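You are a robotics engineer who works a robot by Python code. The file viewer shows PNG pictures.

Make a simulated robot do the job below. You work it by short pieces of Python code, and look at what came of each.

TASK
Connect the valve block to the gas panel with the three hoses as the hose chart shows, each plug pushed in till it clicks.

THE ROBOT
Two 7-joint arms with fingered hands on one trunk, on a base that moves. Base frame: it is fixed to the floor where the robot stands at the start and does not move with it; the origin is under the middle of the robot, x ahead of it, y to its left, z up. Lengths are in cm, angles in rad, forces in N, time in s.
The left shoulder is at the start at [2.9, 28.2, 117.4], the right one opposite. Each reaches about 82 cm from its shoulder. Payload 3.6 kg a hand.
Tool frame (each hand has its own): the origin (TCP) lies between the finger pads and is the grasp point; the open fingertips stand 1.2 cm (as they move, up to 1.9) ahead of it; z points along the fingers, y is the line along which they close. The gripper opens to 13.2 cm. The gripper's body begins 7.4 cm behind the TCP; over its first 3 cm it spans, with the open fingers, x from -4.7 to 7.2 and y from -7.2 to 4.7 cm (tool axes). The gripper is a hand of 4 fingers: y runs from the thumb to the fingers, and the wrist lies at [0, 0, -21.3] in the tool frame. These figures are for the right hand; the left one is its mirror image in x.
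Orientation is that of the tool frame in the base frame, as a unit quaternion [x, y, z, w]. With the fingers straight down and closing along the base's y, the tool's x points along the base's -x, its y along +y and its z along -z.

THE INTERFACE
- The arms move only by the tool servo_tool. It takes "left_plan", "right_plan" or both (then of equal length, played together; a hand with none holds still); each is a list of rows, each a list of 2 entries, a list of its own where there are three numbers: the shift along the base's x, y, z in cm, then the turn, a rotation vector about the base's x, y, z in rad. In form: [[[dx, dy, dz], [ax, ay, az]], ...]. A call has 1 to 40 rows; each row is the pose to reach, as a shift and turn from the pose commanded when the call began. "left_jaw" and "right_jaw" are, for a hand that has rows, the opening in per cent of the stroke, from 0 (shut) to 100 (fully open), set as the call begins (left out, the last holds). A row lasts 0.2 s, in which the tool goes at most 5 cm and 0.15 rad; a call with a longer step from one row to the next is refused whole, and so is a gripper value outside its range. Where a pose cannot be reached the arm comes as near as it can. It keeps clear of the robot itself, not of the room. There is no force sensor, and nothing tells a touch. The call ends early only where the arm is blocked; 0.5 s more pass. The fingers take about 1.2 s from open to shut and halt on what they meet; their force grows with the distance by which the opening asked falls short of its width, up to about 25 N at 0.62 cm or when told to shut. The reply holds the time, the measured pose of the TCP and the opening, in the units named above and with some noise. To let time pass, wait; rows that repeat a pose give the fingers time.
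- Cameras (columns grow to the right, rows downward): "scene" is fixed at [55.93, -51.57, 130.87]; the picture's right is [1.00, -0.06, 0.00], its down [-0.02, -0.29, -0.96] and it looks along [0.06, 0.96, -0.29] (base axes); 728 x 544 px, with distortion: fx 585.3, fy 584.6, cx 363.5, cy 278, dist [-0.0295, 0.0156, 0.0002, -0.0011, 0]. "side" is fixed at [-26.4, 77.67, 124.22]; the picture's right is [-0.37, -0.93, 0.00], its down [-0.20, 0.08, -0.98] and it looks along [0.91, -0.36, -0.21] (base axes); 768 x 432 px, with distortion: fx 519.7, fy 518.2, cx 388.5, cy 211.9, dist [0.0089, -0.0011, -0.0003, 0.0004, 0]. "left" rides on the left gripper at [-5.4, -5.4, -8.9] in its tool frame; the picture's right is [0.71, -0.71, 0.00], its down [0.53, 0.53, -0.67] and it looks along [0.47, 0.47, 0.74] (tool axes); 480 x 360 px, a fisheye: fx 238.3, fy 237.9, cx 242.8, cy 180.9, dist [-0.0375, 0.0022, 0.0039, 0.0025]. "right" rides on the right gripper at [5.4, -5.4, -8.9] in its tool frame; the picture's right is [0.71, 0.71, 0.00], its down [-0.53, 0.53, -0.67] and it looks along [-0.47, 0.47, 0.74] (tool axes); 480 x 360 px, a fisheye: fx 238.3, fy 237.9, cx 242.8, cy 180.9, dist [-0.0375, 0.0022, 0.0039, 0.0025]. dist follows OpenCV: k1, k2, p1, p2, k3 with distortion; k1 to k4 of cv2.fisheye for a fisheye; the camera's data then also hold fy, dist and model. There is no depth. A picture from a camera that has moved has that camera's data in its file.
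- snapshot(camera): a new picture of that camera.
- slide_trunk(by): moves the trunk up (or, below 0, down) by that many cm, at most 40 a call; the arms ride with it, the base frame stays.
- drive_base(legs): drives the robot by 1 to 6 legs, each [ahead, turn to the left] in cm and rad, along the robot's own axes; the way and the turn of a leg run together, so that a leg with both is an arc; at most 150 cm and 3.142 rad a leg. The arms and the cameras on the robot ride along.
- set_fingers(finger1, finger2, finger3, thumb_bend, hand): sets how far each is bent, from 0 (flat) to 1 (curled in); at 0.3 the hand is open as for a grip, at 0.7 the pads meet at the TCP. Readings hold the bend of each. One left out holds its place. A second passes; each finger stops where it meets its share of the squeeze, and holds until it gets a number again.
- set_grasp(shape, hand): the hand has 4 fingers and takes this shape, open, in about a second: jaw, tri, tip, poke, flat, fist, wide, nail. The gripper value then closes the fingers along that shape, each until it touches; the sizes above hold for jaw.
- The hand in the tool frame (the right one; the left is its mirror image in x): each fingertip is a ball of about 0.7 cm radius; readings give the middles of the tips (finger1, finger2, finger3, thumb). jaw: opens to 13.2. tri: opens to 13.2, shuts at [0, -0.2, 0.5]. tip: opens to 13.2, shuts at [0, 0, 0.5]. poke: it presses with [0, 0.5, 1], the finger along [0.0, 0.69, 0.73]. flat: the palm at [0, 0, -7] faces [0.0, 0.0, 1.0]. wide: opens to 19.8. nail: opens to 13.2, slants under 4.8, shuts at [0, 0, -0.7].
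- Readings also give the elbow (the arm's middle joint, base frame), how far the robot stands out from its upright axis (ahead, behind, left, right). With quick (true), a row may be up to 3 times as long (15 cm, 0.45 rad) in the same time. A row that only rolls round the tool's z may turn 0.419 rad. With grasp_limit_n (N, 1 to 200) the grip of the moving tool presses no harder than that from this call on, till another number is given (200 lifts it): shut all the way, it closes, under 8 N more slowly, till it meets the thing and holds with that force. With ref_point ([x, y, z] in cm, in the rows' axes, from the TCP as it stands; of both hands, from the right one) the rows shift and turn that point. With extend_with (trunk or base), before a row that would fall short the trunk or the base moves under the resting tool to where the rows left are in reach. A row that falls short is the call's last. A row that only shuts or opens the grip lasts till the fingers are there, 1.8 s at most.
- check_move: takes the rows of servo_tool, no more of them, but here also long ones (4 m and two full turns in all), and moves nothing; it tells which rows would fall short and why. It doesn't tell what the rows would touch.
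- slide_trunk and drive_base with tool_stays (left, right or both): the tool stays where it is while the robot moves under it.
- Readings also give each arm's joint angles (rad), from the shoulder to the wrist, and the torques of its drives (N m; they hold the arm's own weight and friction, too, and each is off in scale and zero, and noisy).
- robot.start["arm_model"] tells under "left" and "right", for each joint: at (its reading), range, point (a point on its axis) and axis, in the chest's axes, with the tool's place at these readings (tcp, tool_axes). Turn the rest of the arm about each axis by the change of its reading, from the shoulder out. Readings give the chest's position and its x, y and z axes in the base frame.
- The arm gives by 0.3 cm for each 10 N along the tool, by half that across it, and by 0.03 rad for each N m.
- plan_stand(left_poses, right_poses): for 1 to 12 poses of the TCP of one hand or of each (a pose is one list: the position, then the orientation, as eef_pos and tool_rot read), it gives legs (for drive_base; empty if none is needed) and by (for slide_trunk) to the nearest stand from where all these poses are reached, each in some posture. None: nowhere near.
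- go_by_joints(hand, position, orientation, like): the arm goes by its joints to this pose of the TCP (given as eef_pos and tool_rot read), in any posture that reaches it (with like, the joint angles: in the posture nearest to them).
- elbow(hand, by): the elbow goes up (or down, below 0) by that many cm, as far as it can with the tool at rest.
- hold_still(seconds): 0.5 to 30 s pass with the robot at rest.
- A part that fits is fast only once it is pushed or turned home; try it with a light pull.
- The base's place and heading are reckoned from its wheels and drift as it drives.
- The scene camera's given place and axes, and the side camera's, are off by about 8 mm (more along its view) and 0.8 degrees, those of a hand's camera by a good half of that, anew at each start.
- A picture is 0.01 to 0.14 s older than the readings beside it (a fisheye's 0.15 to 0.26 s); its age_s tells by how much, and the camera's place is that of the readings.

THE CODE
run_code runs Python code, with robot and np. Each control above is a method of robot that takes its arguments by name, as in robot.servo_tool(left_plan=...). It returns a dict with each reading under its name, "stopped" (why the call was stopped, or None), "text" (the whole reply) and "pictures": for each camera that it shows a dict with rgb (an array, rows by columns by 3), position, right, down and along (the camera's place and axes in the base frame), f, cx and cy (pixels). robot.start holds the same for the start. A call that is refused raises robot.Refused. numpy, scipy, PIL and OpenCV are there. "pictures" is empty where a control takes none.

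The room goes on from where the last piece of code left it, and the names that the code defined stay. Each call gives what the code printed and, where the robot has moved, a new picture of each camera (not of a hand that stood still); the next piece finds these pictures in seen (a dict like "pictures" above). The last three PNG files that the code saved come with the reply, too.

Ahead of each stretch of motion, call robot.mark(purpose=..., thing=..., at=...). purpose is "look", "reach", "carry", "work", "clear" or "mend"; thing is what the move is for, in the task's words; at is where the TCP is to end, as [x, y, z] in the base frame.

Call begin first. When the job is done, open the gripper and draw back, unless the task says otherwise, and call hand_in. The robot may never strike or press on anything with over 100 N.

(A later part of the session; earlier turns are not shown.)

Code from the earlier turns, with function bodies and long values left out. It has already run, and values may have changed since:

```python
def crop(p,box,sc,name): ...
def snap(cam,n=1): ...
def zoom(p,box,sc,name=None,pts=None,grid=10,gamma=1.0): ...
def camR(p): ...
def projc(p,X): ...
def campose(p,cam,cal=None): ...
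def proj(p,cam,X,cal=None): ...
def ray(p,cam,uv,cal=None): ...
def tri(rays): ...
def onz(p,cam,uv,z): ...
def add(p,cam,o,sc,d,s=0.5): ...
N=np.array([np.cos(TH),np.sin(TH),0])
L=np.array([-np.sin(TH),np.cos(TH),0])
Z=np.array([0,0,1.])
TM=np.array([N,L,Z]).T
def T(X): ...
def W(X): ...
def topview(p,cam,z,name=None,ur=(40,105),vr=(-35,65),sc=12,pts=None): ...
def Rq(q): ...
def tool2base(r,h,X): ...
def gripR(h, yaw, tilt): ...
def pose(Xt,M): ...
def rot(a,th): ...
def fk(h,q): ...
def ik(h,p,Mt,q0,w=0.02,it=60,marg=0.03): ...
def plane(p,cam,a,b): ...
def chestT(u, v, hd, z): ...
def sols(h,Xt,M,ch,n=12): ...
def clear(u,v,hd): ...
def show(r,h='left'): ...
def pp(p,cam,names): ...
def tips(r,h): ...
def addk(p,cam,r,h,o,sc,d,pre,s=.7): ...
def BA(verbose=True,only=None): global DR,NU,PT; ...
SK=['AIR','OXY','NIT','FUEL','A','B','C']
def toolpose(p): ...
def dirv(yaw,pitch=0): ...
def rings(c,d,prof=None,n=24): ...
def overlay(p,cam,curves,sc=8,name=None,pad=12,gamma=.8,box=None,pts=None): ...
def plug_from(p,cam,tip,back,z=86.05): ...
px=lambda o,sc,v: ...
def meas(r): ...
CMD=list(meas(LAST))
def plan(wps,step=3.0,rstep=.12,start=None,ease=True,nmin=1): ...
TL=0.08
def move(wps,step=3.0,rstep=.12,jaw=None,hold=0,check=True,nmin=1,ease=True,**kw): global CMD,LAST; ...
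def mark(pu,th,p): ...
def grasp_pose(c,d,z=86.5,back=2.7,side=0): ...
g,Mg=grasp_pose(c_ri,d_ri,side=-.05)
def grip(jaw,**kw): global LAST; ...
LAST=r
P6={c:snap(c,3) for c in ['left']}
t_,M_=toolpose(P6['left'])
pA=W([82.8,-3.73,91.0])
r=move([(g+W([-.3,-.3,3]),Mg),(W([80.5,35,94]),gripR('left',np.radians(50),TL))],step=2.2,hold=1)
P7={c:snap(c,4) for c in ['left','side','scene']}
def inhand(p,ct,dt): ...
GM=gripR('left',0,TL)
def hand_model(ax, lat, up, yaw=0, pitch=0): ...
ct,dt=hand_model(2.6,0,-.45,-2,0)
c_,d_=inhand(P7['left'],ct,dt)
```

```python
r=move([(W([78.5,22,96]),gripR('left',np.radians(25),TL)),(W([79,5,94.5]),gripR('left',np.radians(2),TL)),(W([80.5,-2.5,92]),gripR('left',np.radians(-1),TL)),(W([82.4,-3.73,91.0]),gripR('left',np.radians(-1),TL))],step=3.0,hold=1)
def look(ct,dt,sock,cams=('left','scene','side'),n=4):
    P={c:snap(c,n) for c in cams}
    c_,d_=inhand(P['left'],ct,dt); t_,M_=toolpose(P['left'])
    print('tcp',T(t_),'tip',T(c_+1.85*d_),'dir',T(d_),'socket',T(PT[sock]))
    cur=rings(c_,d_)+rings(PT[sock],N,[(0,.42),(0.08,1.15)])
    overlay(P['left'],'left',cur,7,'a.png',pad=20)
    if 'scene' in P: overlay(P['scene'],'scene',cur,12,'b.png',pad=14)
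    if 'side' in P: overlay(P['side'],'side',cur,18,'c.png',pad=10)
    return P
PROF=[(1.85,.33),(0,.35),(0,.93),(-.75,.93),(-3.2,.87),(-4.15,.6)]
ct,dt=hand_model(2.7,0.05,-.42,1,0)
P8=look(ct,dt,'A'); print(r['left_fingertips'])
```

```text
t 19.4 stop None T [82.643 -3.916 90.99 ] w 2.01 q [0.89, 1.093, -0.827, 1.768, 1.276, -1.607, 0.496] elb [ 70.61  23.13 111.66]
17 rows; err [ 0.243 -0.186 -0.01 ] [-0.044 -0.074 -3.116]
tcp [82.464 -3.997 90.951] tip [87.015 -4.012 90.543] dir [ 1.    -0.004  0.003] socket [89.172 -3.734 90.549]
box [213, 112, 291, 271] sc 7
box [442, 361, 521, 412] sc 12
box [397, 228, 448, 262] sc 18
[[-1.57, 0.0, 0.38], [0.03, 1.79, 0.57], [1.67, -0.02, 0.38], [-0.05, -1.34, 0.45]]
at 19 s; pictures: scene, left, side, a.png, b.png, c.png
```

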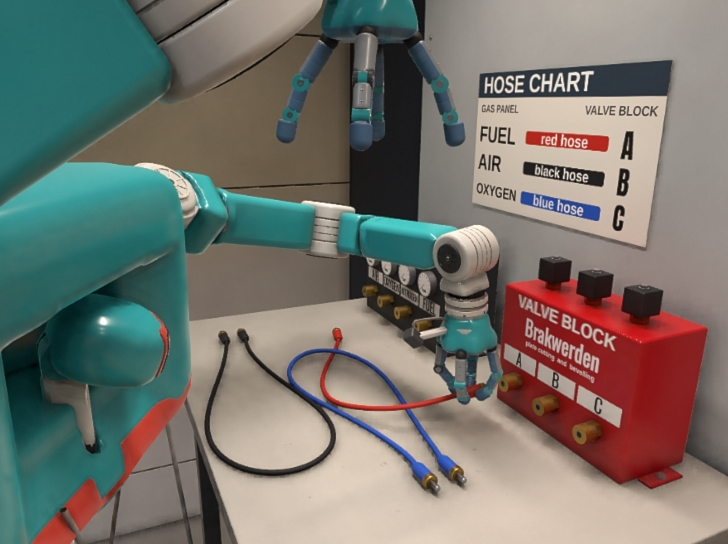

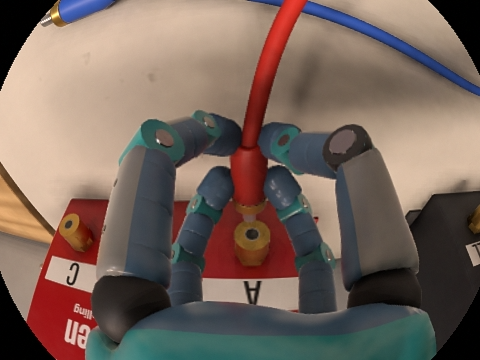

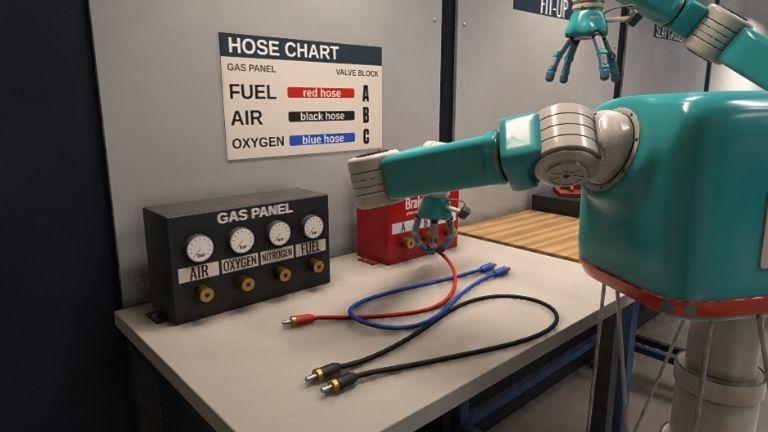

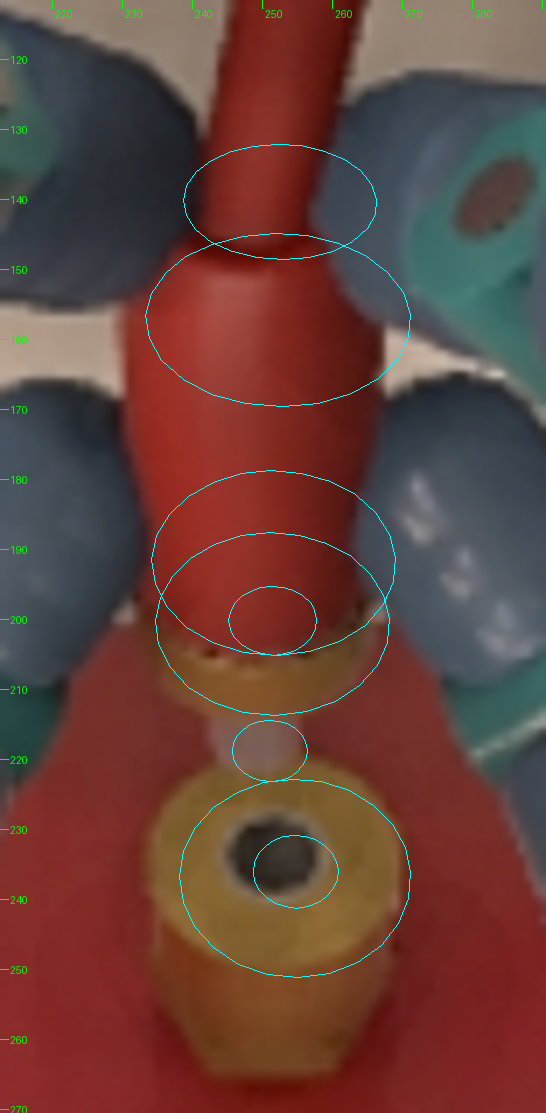

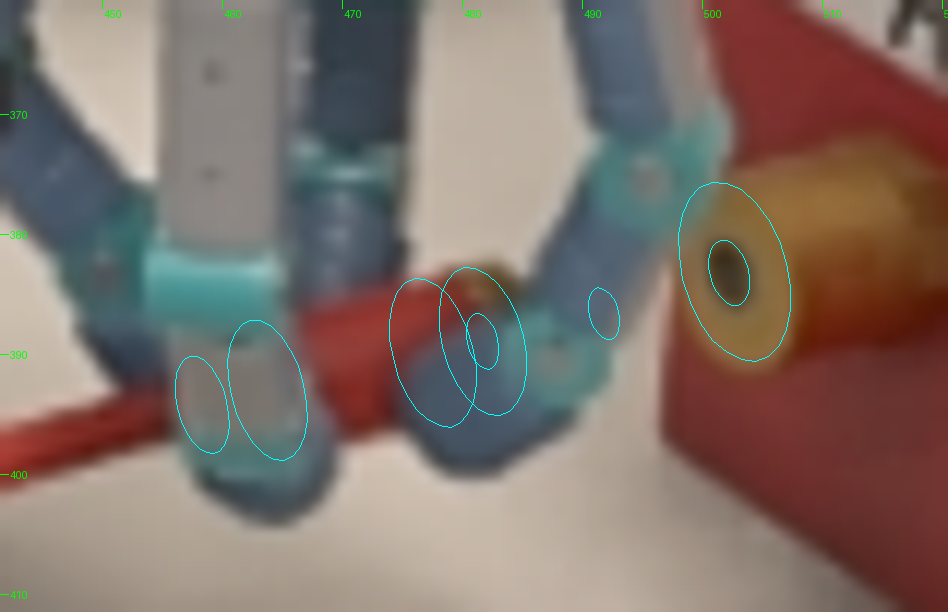

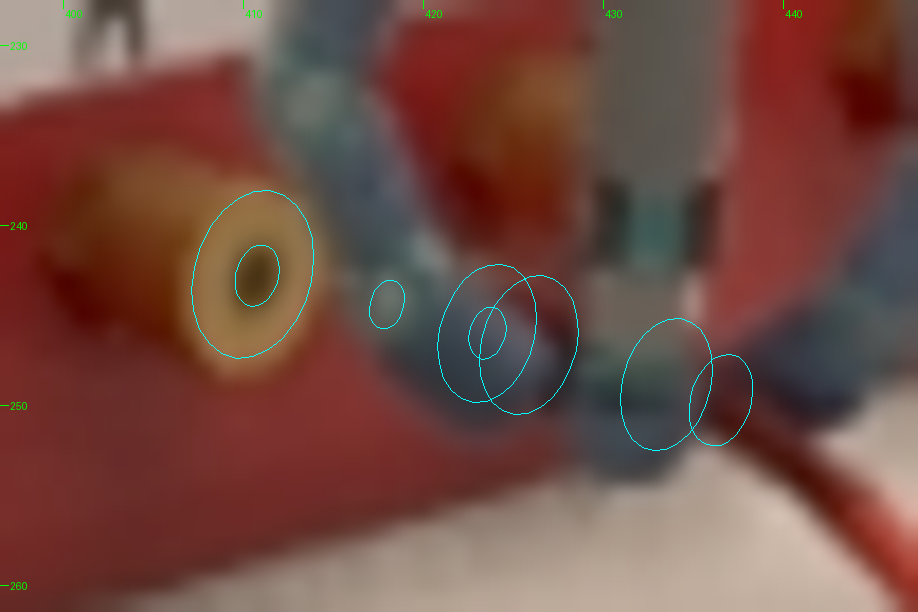

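```python
def rel(du,dv,dz,dyaw=0,dpitch=0,**kw):
    M=rot(Z,np.radians(dyaw))@rot(-L,np.radians(dpitch))@CMD[1]
    return move([(CMD[0]+W([du,dv,dz]),M)],**kw)
mark('work','push red hose plug into A',W([86.4,-3.7,91]))
r=rel(1.4,.15,0,step=.7,hold=1)
ct,dt=hand_model(2.75,-0.11,-.42,1.8,0)
P9=look(ct,dt,'A'); print(r['left_fingertips'],r['left_joint torques'])
zoom(P9['left'],(222,190,280,255),14,'c.png',gamma=.6)
```

```text
t 20.7 stop None T [83.989 -3.763 90.99 ] w 2.01 q [0.899, 1.087, -0.826, 1.714, 1.278, -1.6, 0.45] elb [ 70.734  22.946 111.27 ]
6 rows; err [ 0.189 -0.183 -0.01 ] [-0.044 -0.074 -3.116]
tcp [83.989 -3.656 90.747] tip [88.587 -3.801 90.337] dir [1.    0.011 0.002] socket [89.172 -3.734 90.549]
box [208, 112, 287, 263] sc 7
box [450, 361, 521, 411] sc 12
box [397, 228, 442, 262] sc 18
[[-1.57, 0.0, 0.38], [0.03, 1.79, 0.57], [1.67, -0.02, 0.38], [-0.05, -1.34, 0.45]] [12.75, 6.02, 5.94, 1.97, -0.05, -0.04, 0.0]
at 21 s; pictures: scene, left, side, a.png, b.png, c.png
```

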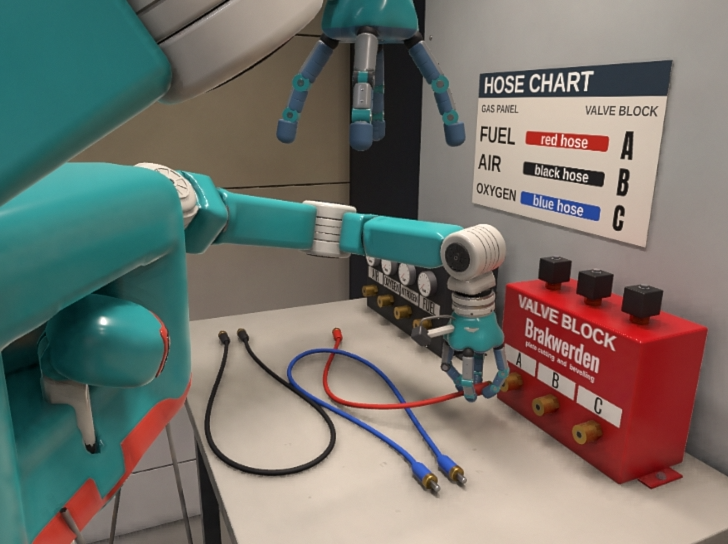

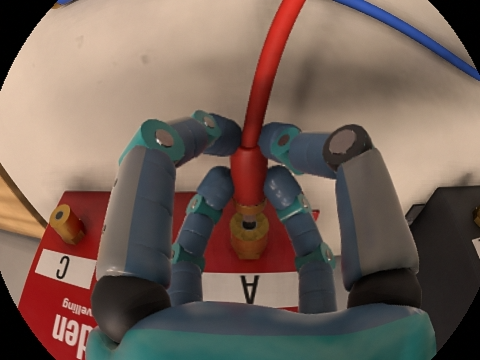

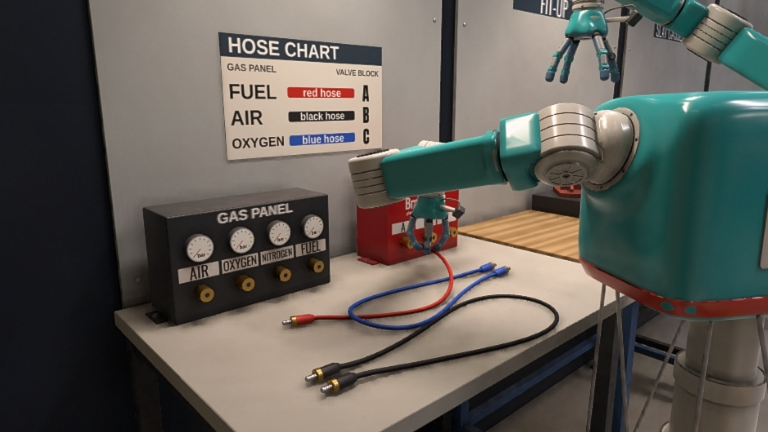

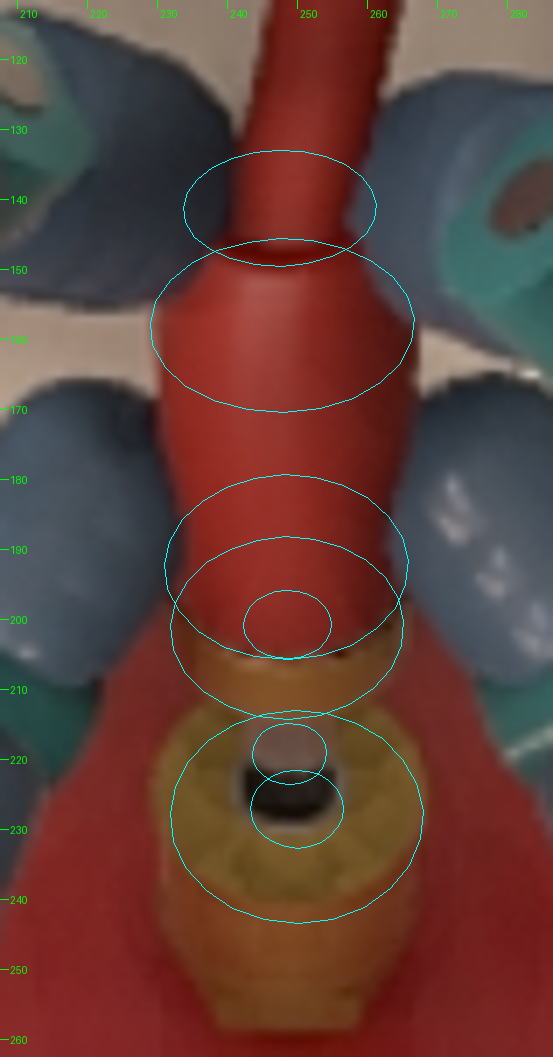

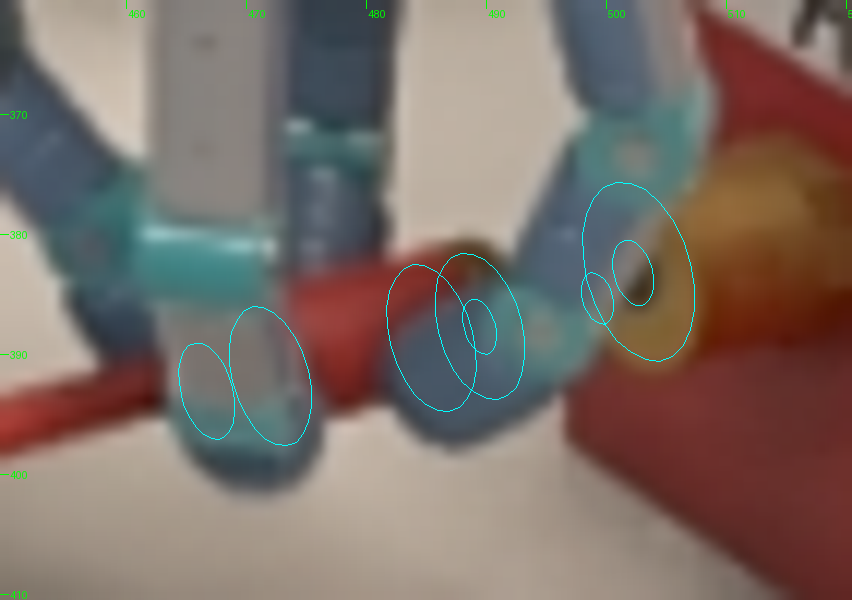

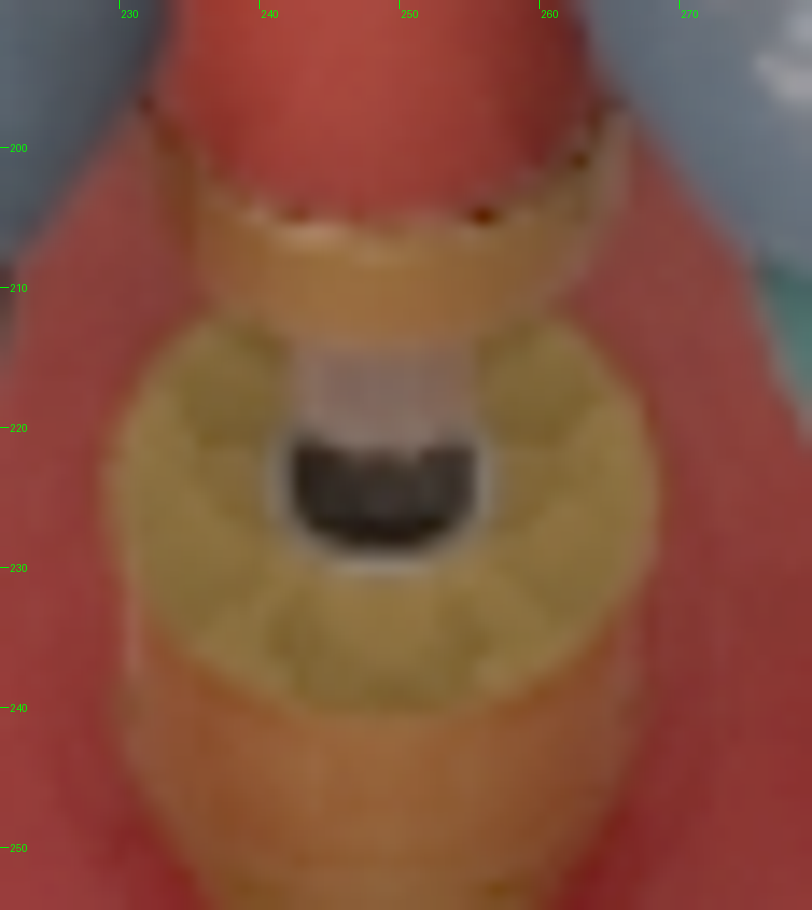

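```python
r=rel(2.7,0,0,step=.45,hold=1)
P10=look(ct,dt,'A'); print(r['left_fingertips'],r['left_joint torques'])
zoom(P10['left'],(222,170,280,245),12,'c.png',gamma=.6)
```

```text
t 22.6 stop None T [85.786 -3.775 90.93 ] w 2.03 q [0.927, 1.059, -0.833, 1.606, 1.283, -1.599, 0.37] elb [ 71.03   21.813 111.56 ]
9 rows; err [-0.714 -0.195 -0.07 ] [ 1.922 10.549 -5.804]
tcp [85.882 -3.692 90.934] tip [90.473 -3.86  90.467] dir [ 1.     0.006 -0.01 ] socket [89.172 -3.734 90.549]
box [208, 112, 290, 244] sc 7
box [461, 361, 524, 408] sc 12
box [396, 228, 437, 259] sc 18
[[-1.57, 0.0, 0.38], [0.05, 1.79, 0.4], [1.58, 0.06, 0.36], [0.0, -1.21, 0.36]] [16.95, 9.52, 8.45, -1.66, -3.09, 1.57, -0.09]
at 23 s; pictures: scene, left, side, a.png, b.png, c.png
```

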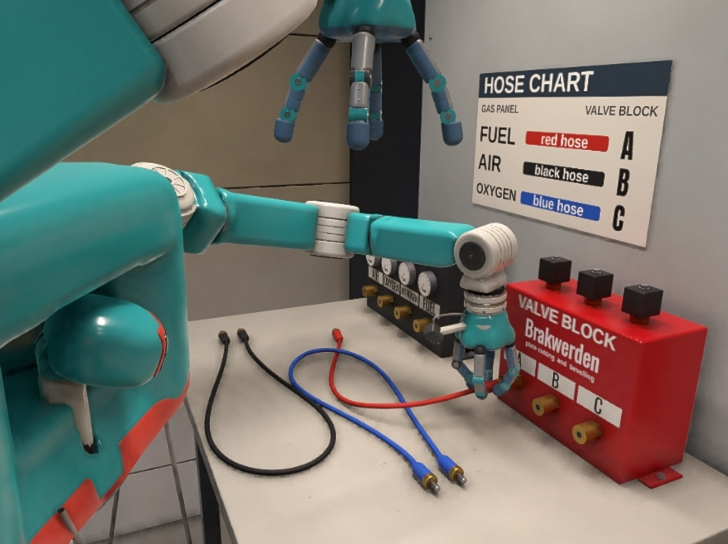

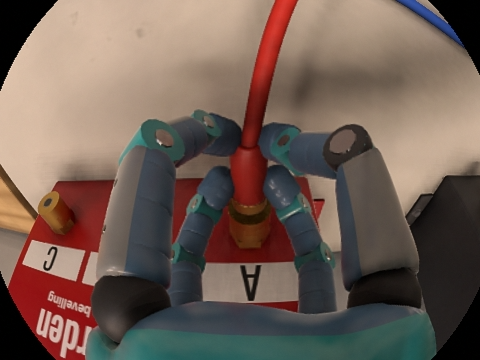

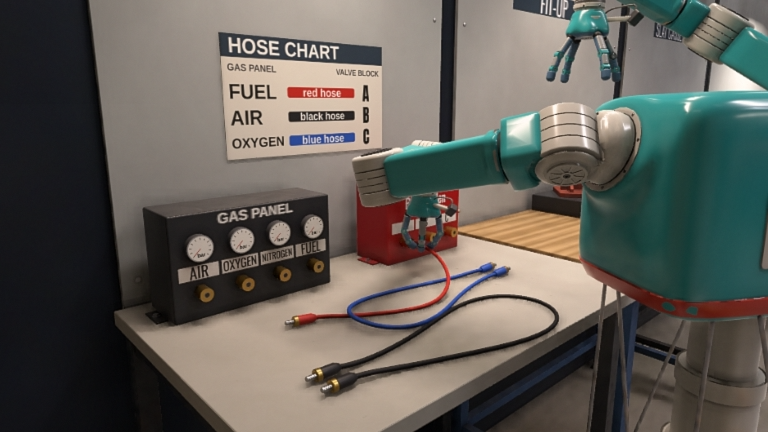

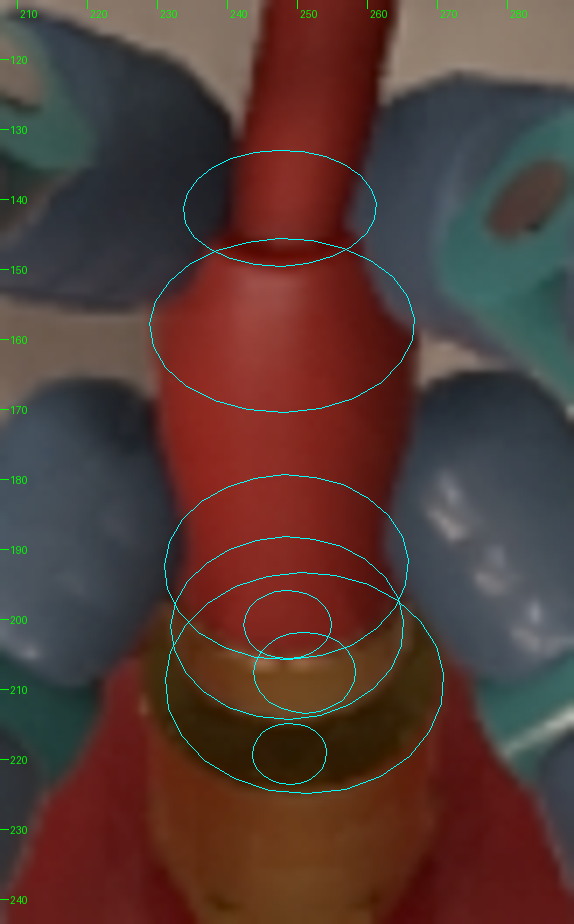

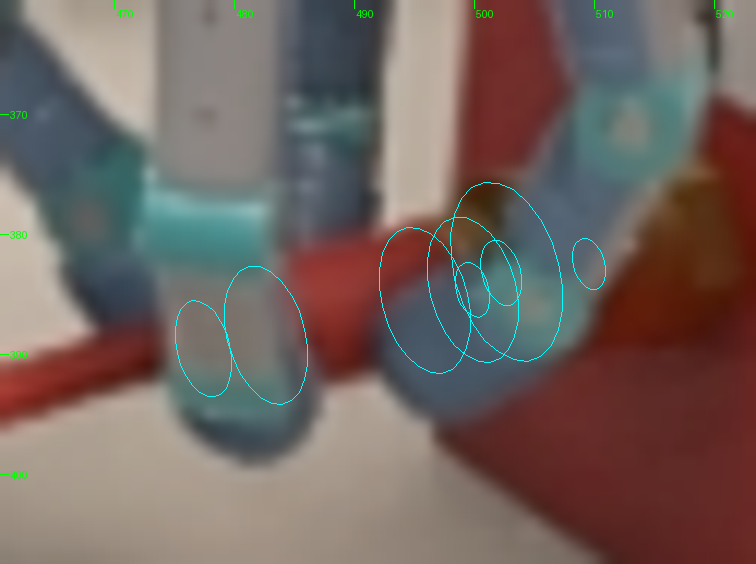

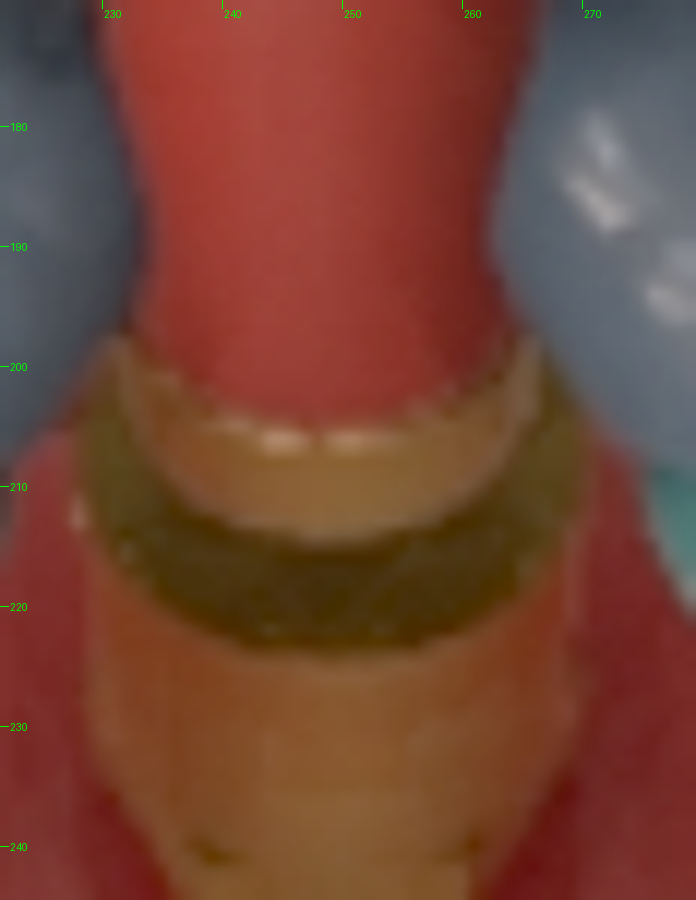

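```python
def force(r,tau0=None):
    q=np.array(r['left_joint angles']); x,M,pts,axs=fk('left',q); C=np.array(r['chest axes']).T
    J=np.cross(axs,(x-pts)/100)@C.T@TM
    tau=np.array(r['left_joint torques'])-(np.zeros(7) if tau0 is None else tau0)
    return np.linalg.lstsq(J[4:6,:2],tau[4:6],rcond=None)[0]
print(force(LAST))
r=rel(.9,0,0,step=.3,hold=1)
P11=look(ct,dt,'A'); print(r['left_fingertips'],r['left_joint torques'],force(r))
zoom(P11['left'],(222,170,280,245),12,'c.png',gamma=.6)
```

```text
[16.268 -1.318]
t 23.9 stop None T [86.473 -3.848 90.94 ] w 2.03 q [0.937, 1.049, -0.836, 1.567, 1.286, -1.6, 0.34] elb [ 70.959  21.36  111.22 ]
6 rows; err [-0.927 -0.268 -0.06 ] [  1.689  12.487 -10.272]
tcp [86.34  -3.684 91.009] tip [90.929 -3.867 90.517] dir [ 1.     0.003 -0.016] socket [89.172 -3.734 90.549]
box [208, 112, 291, 243] sc 7
box [463, 361, 527, 407] sc 12
box [395, 228, 435, 258] sc 18
[[-1.57, 0.0, 0.38], [0.05, 1.79, 0.4], [1.58, 0.06, 0.36], [0.0, -1.21, 0.36]] [18.65, 11.38, 9.62, -4.04, -5.32, 3.11, -0.08] [28.825 -3.27 ]
at 24 s; pictures: scene, left, side, a.png, b.png, c.png
```

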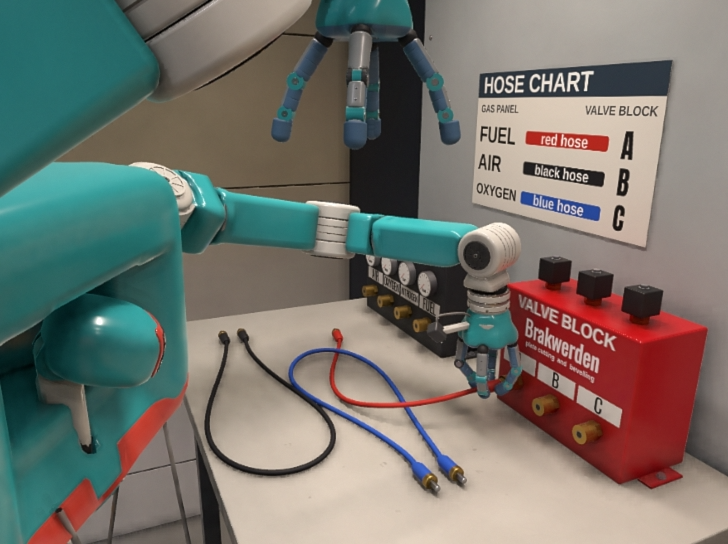

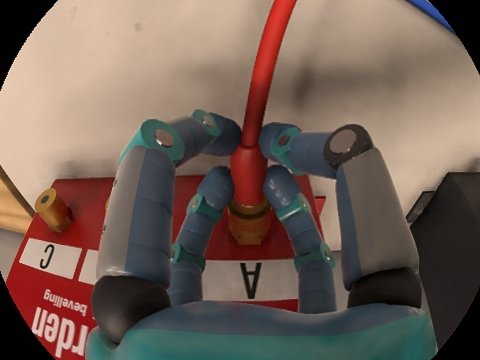

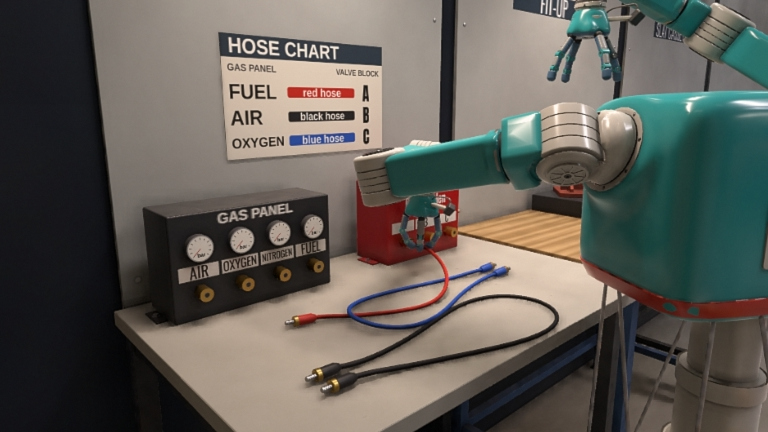

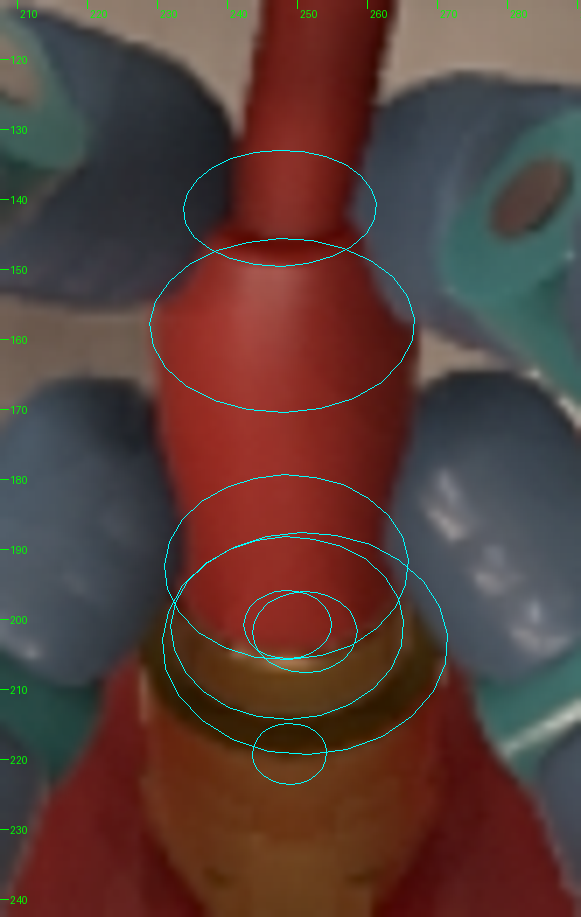

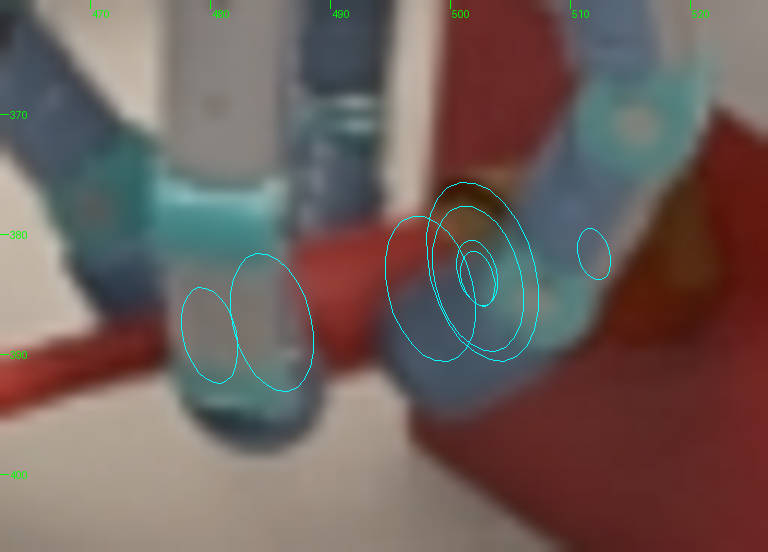

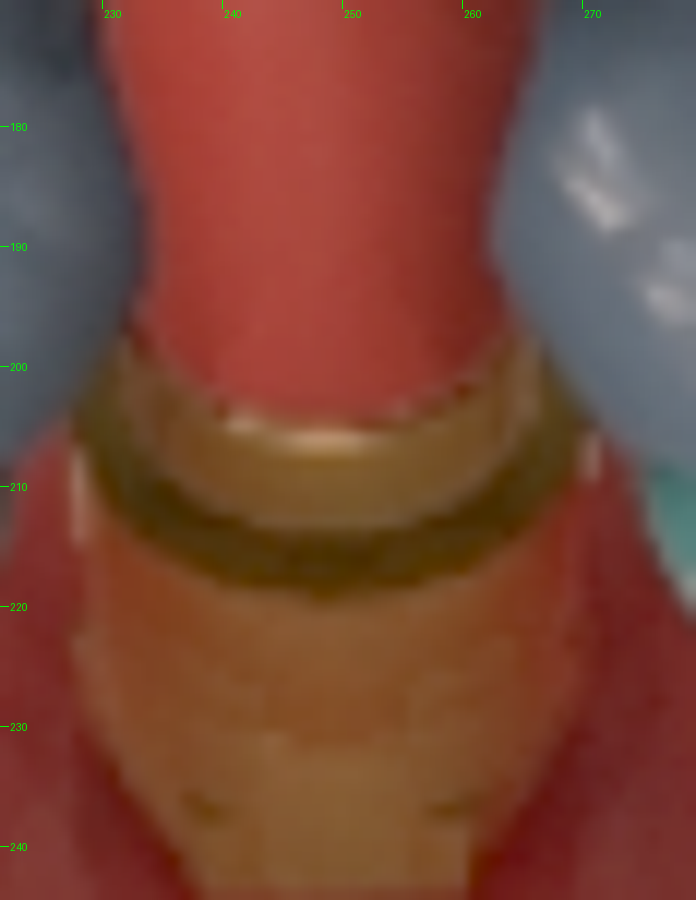

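```python
def gapview(name='c.png',n=4):
    p=snap('left',n); zoom(p,(222,170,280,245),12,name,gamma=.6)
    a=p['rgb'][200:232,245:252].astype(float).mean(1)
    print([(200+i,int(x.sum()/3)) for i,x in enumerate(a)]); return p
print([(200+i,int(x.sum()/3)) for i,x in enumerate(P11['left']['rgb'][200:232,245:252].astype(float).mean(1))])
r=rel(.35,0,0,step=.2,hold=1)
print(r['left_fingertips'],r['left_joint torques'],force(r))
p=gapview()
```

```text
[(200, 56), (201, 55), (202, 54), (203, 51), (204, 50), (205, 57), (206, 91), (207, 72), (208, 47), (209, 46), (210, 44), (211, 42), (212, 41), (213, 41), (214, 26), (215, 18), (216, 16), (217, 18), (218, 19), (219, 28), (220, 39), (221, 48), (222, 50), (223, 48), (224, 47), (225, 47), (226, 46), (227, 45), (228, 44), (229, 44), (230, 44), (231, 45)]
t 24.6 stop None T [86.505 -3.849 90.94 ] w 2.03 q [0.939, 1.044, -0.836, 1.555, 1.29, -1.602, 0.333] elb [ 70.79   21.625 111.18 ]
3 rows; err [-1.245 -0.269 -0.06 ] [  3.586  23.141 -11.26 ]
[[-1.57, 0.0, 0.38], [0.05, 1.79, 0.4], [1.58, 0.06, 0.36], [0.0, -1.21, 0.36]] [20.1, 12.71, 10.5, -5.05, -6.6, 3.99, -0.04] [36.028 -4.362]
[(200, 54), (201, 54), (202, 52), (203, 50), (204, 51), (205, 62), (206, 73), (207, 61), (208, 47), (209, 45), (210, 43), (211, 42), (212, 42), (213, 42), (214, 21), (215, 15), (216, 15), (217, 16), (218, 16), (219, 31), (220, 41), (221, 46), (222, 48), (223, 47), (224, 46), (225, 45), (226, 44), (227, 43), (228, 42), (229, 41), (230, 42), (231, 46)]
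at 25 s; pictures: scene, side, c.png
```

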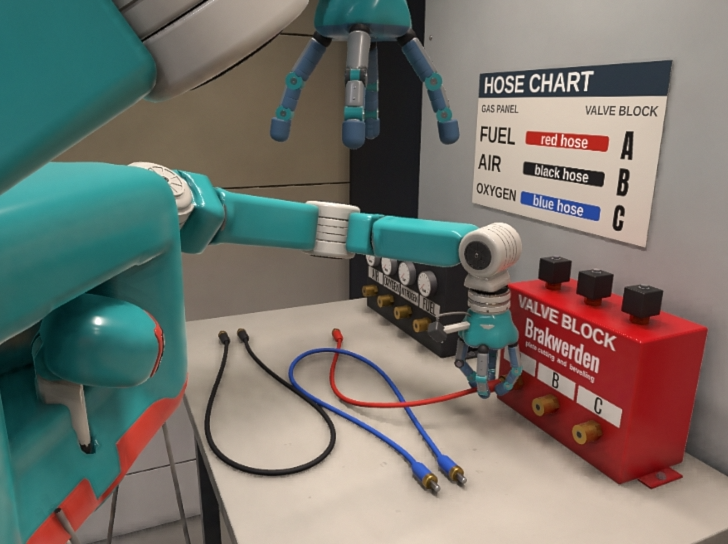

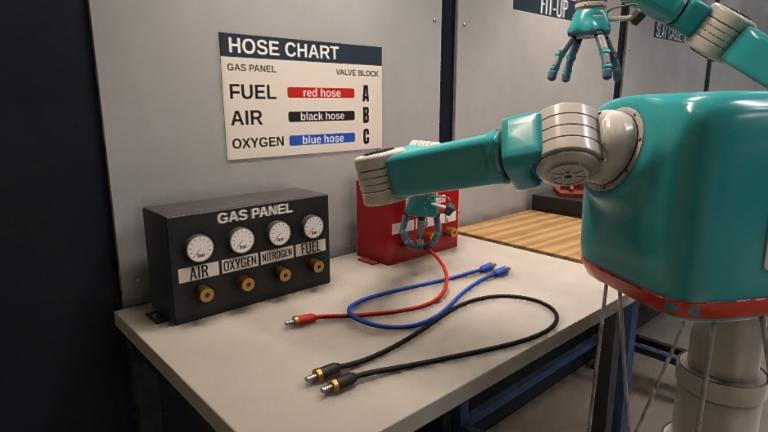

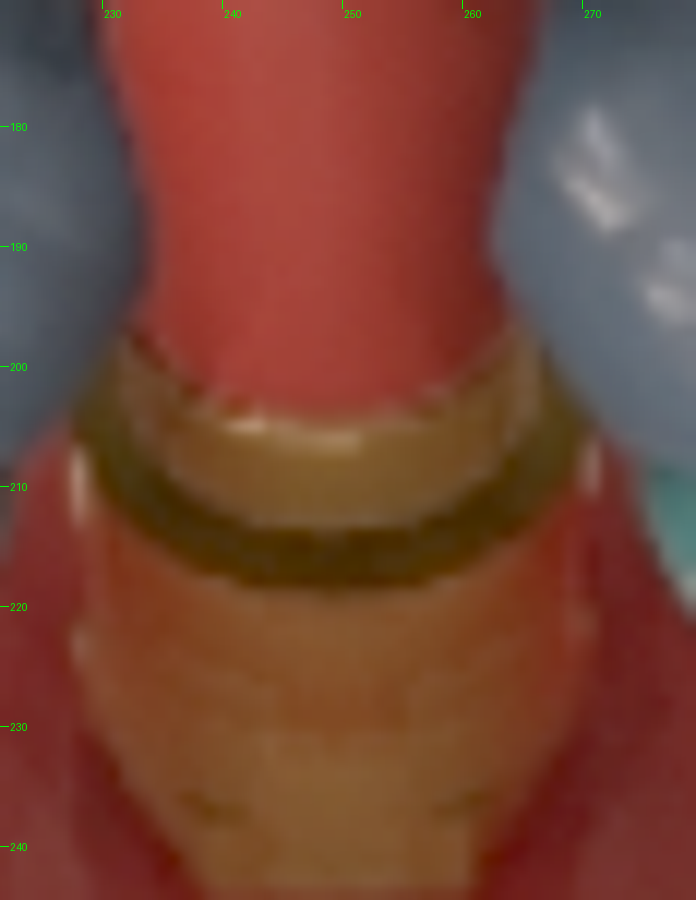

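```python
print(T(CMD[0]))
mark('work','light pull on red hose plug in A',W([85.7,-3.6,91]))
r=rel(-2.05,-.05,0,step=.6,hold=1)
print(r['left_fingertips'],r['left_joint torques'],force(r))
p=gapview()
```

```text
[87.75 -3.58 91.  ]
t 26.1 stop None T [86.087 -3.652 90.88 ] w 2.04 q [0.941, 1.079, -0.857, 1.625, 1.286, -1.578, 0.391] elb [ 70.842  22.256 111.83 ]
7 rows; err [ 0.387 -0.022 -0.12 ] [-1.288 -4.421 -0.403]
[[-1.44, 0.05, 0.44], [0.05, 1.79, 0.4], [1.58, 0.06, 0.36], [-0.01, -1.23, 0.34]] [11.7, 5.0, 5.4, 3.55, 1.34, -0.41, 0.02] [-6.586 -0.51 ]
[(200, 50), (201, 49), (202, 49), (203, 47), (204, 45), (205, 42), (206, 35), (207, 53), (208, 61), (209, 38), (210, 37), (211, 36), (212, 35), (213, 36), (214, 38), (215, 23), (216, 14), (217, 14), (218, 15), (219, 16), (220, 26), (221, 42), (222, 47), (223, 47), (224, 46), (225, 46), (226, 46), (227, 46), (228, 45), (229, 44), (230, 45), (231, 44)]
at 26 s; pictures: scene, right, side, c.png
```

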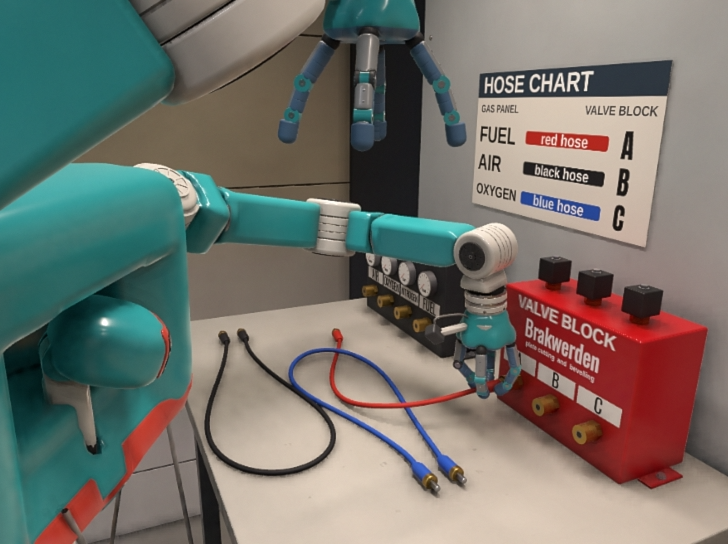

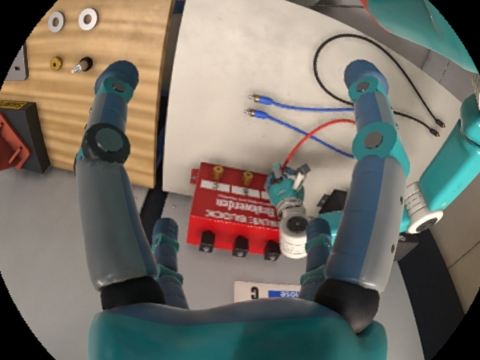

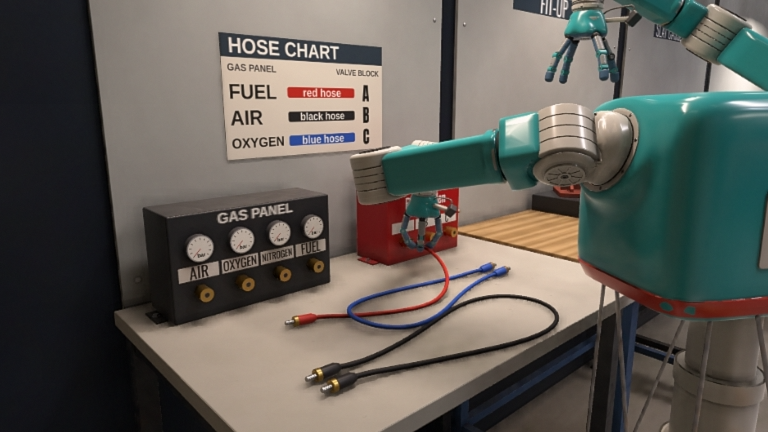

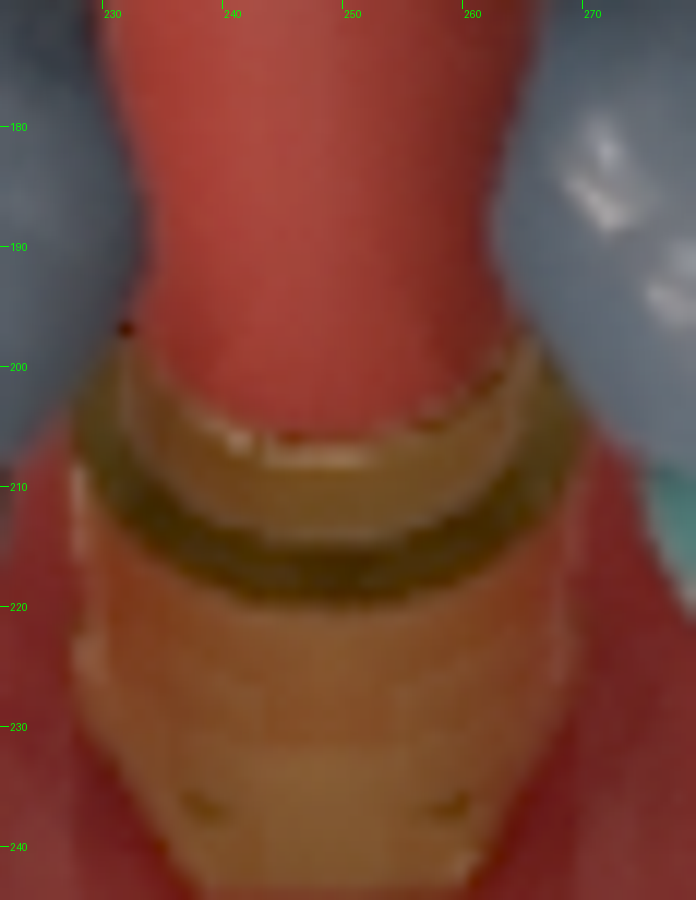

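```python
Pq={c:snap(c,5) for c in ['scene','side']}
zoom(Pq['side'],(270,300,350,340),14,'a.png',gamma=.8)
zoom(Pq['scene'],(315,320,365,365),14,'b.png',gamma=.8)
topview(Pq['side'],'side',85.7,'c.png',ur=(42,98),vr=(-25,55),sc=14,pts=[T(PT[n]) for n in SK])
```

```text
at 26 s; pictures: a.png, b.png, c.png
```

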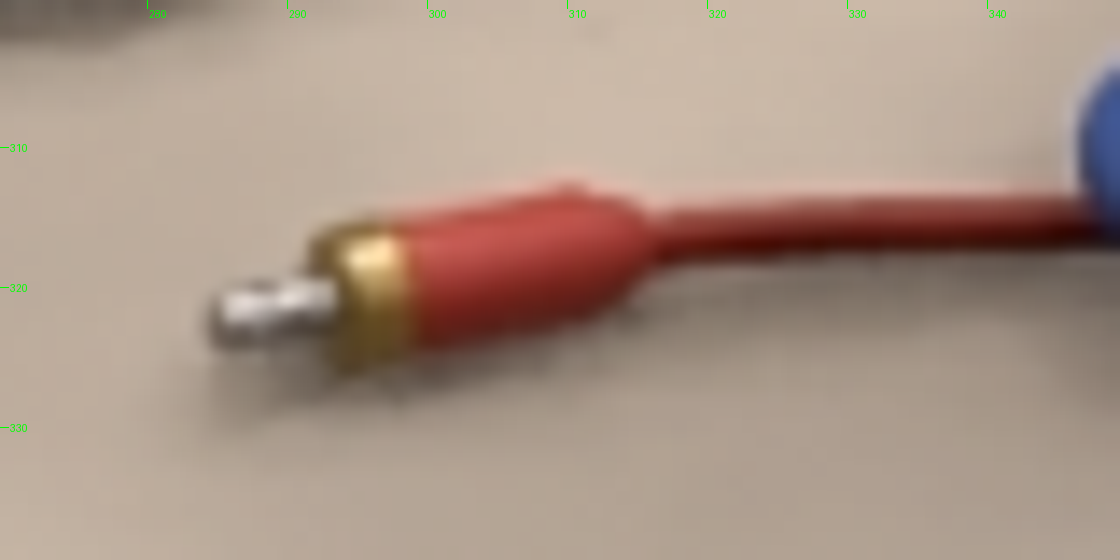

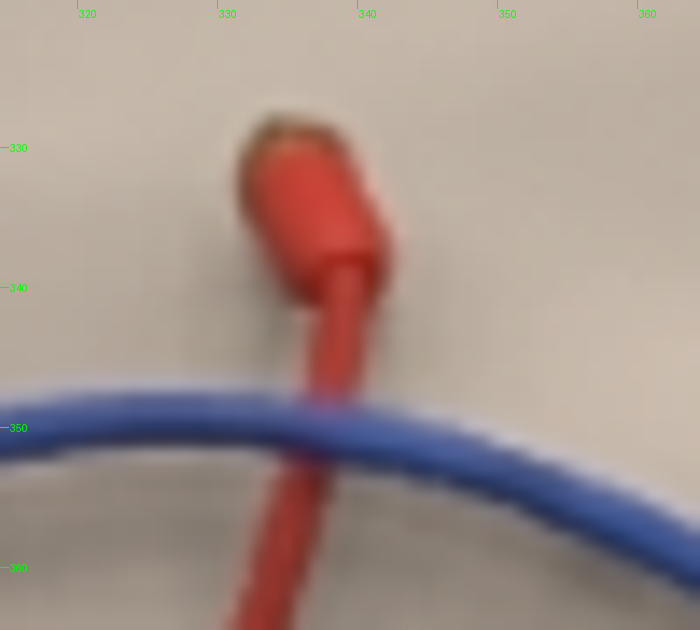

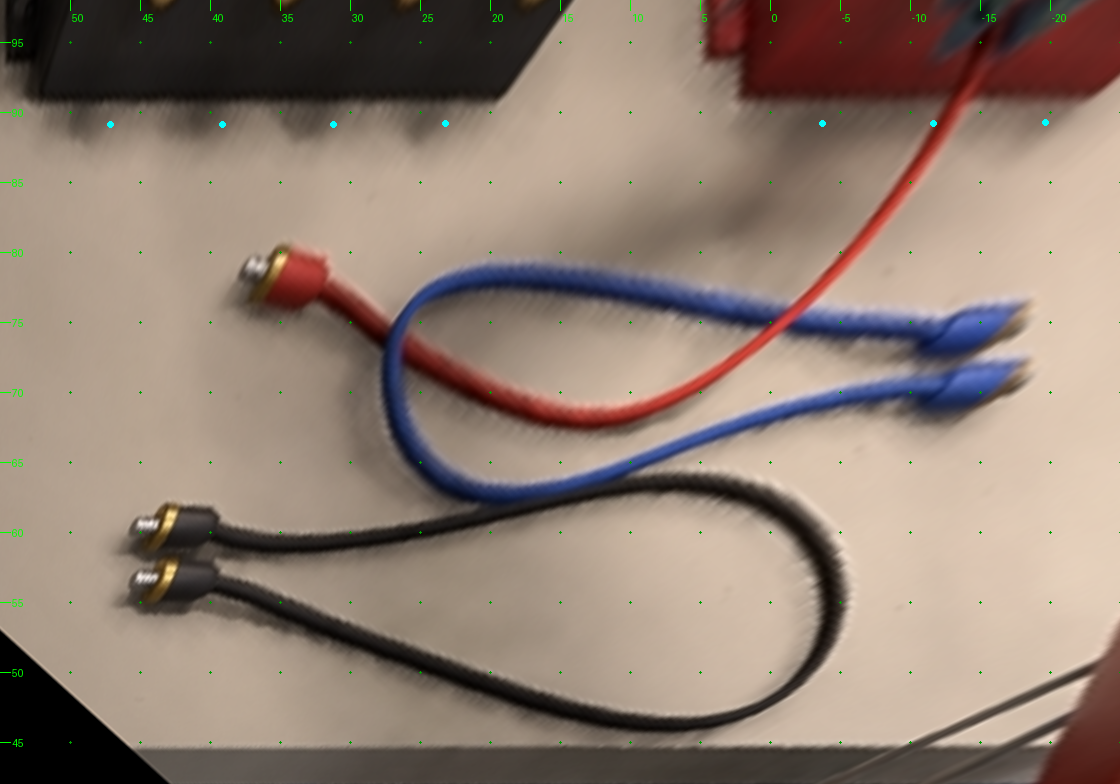

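```python
c_ro,d_ro=plug_from(Pq['side'],'side',px((270,300),14,(245,320)),px((270,300),14,(650,238)),86.03)
b_,e=tri([ray(Pq['side'],'side',px((270,300),14,(650,238))),ray(Pq['scene'],'scene',px((315,320),14,(345,275)))]); print(T(b_),e)
a_=onz(Pq['scene'],'scene',px((315,320),14,(293,178)),86.03); print(T(a_))
def release(nrows=4):
    global CMD,LAST
    rows=[[list(map(float,W([.25,0,0]))),[0,0,0]]]*nrows
    r=robot.servo_tool(left_plan=rows,left_jaw=38); CMD[0]=CMD[0]+W([.25,0,0]); LAST=r; show(r); print(r['left_fingertips']); return r
mark('clear','red hose plug in A',CMD[0]+W([-1,0,5]))
r=release(3)
zoom(snap('left',2),(150,80,350,260),4,'a.png',gamma=.7)
```

```text
len 5.360483616490304 yaw 75.95286350564652 collar [77.808 36.364 86.03 ]
[76.958 32.43  86.052] [np.float64(0.07742309620963043), np.float64(0.07742309620965594)]
[77.792 36.404 86.03 ]
t 27.2 stop None T [86.033 -3.77  90.87 ] w 5.17 q [0.944, 1.073, -0.859, 1.616, 1.292, -1.585, 0.387] elb [ 70.972  22.176 111.77 ]
[[-3.23, -0.03, 0.48], [0.02, 3.27, 0.54], [3.37, 0.01, 0.44], [-0.01, -3.15, 0.53]]
at 27 s; pictures: scene, left, side, a.png
```

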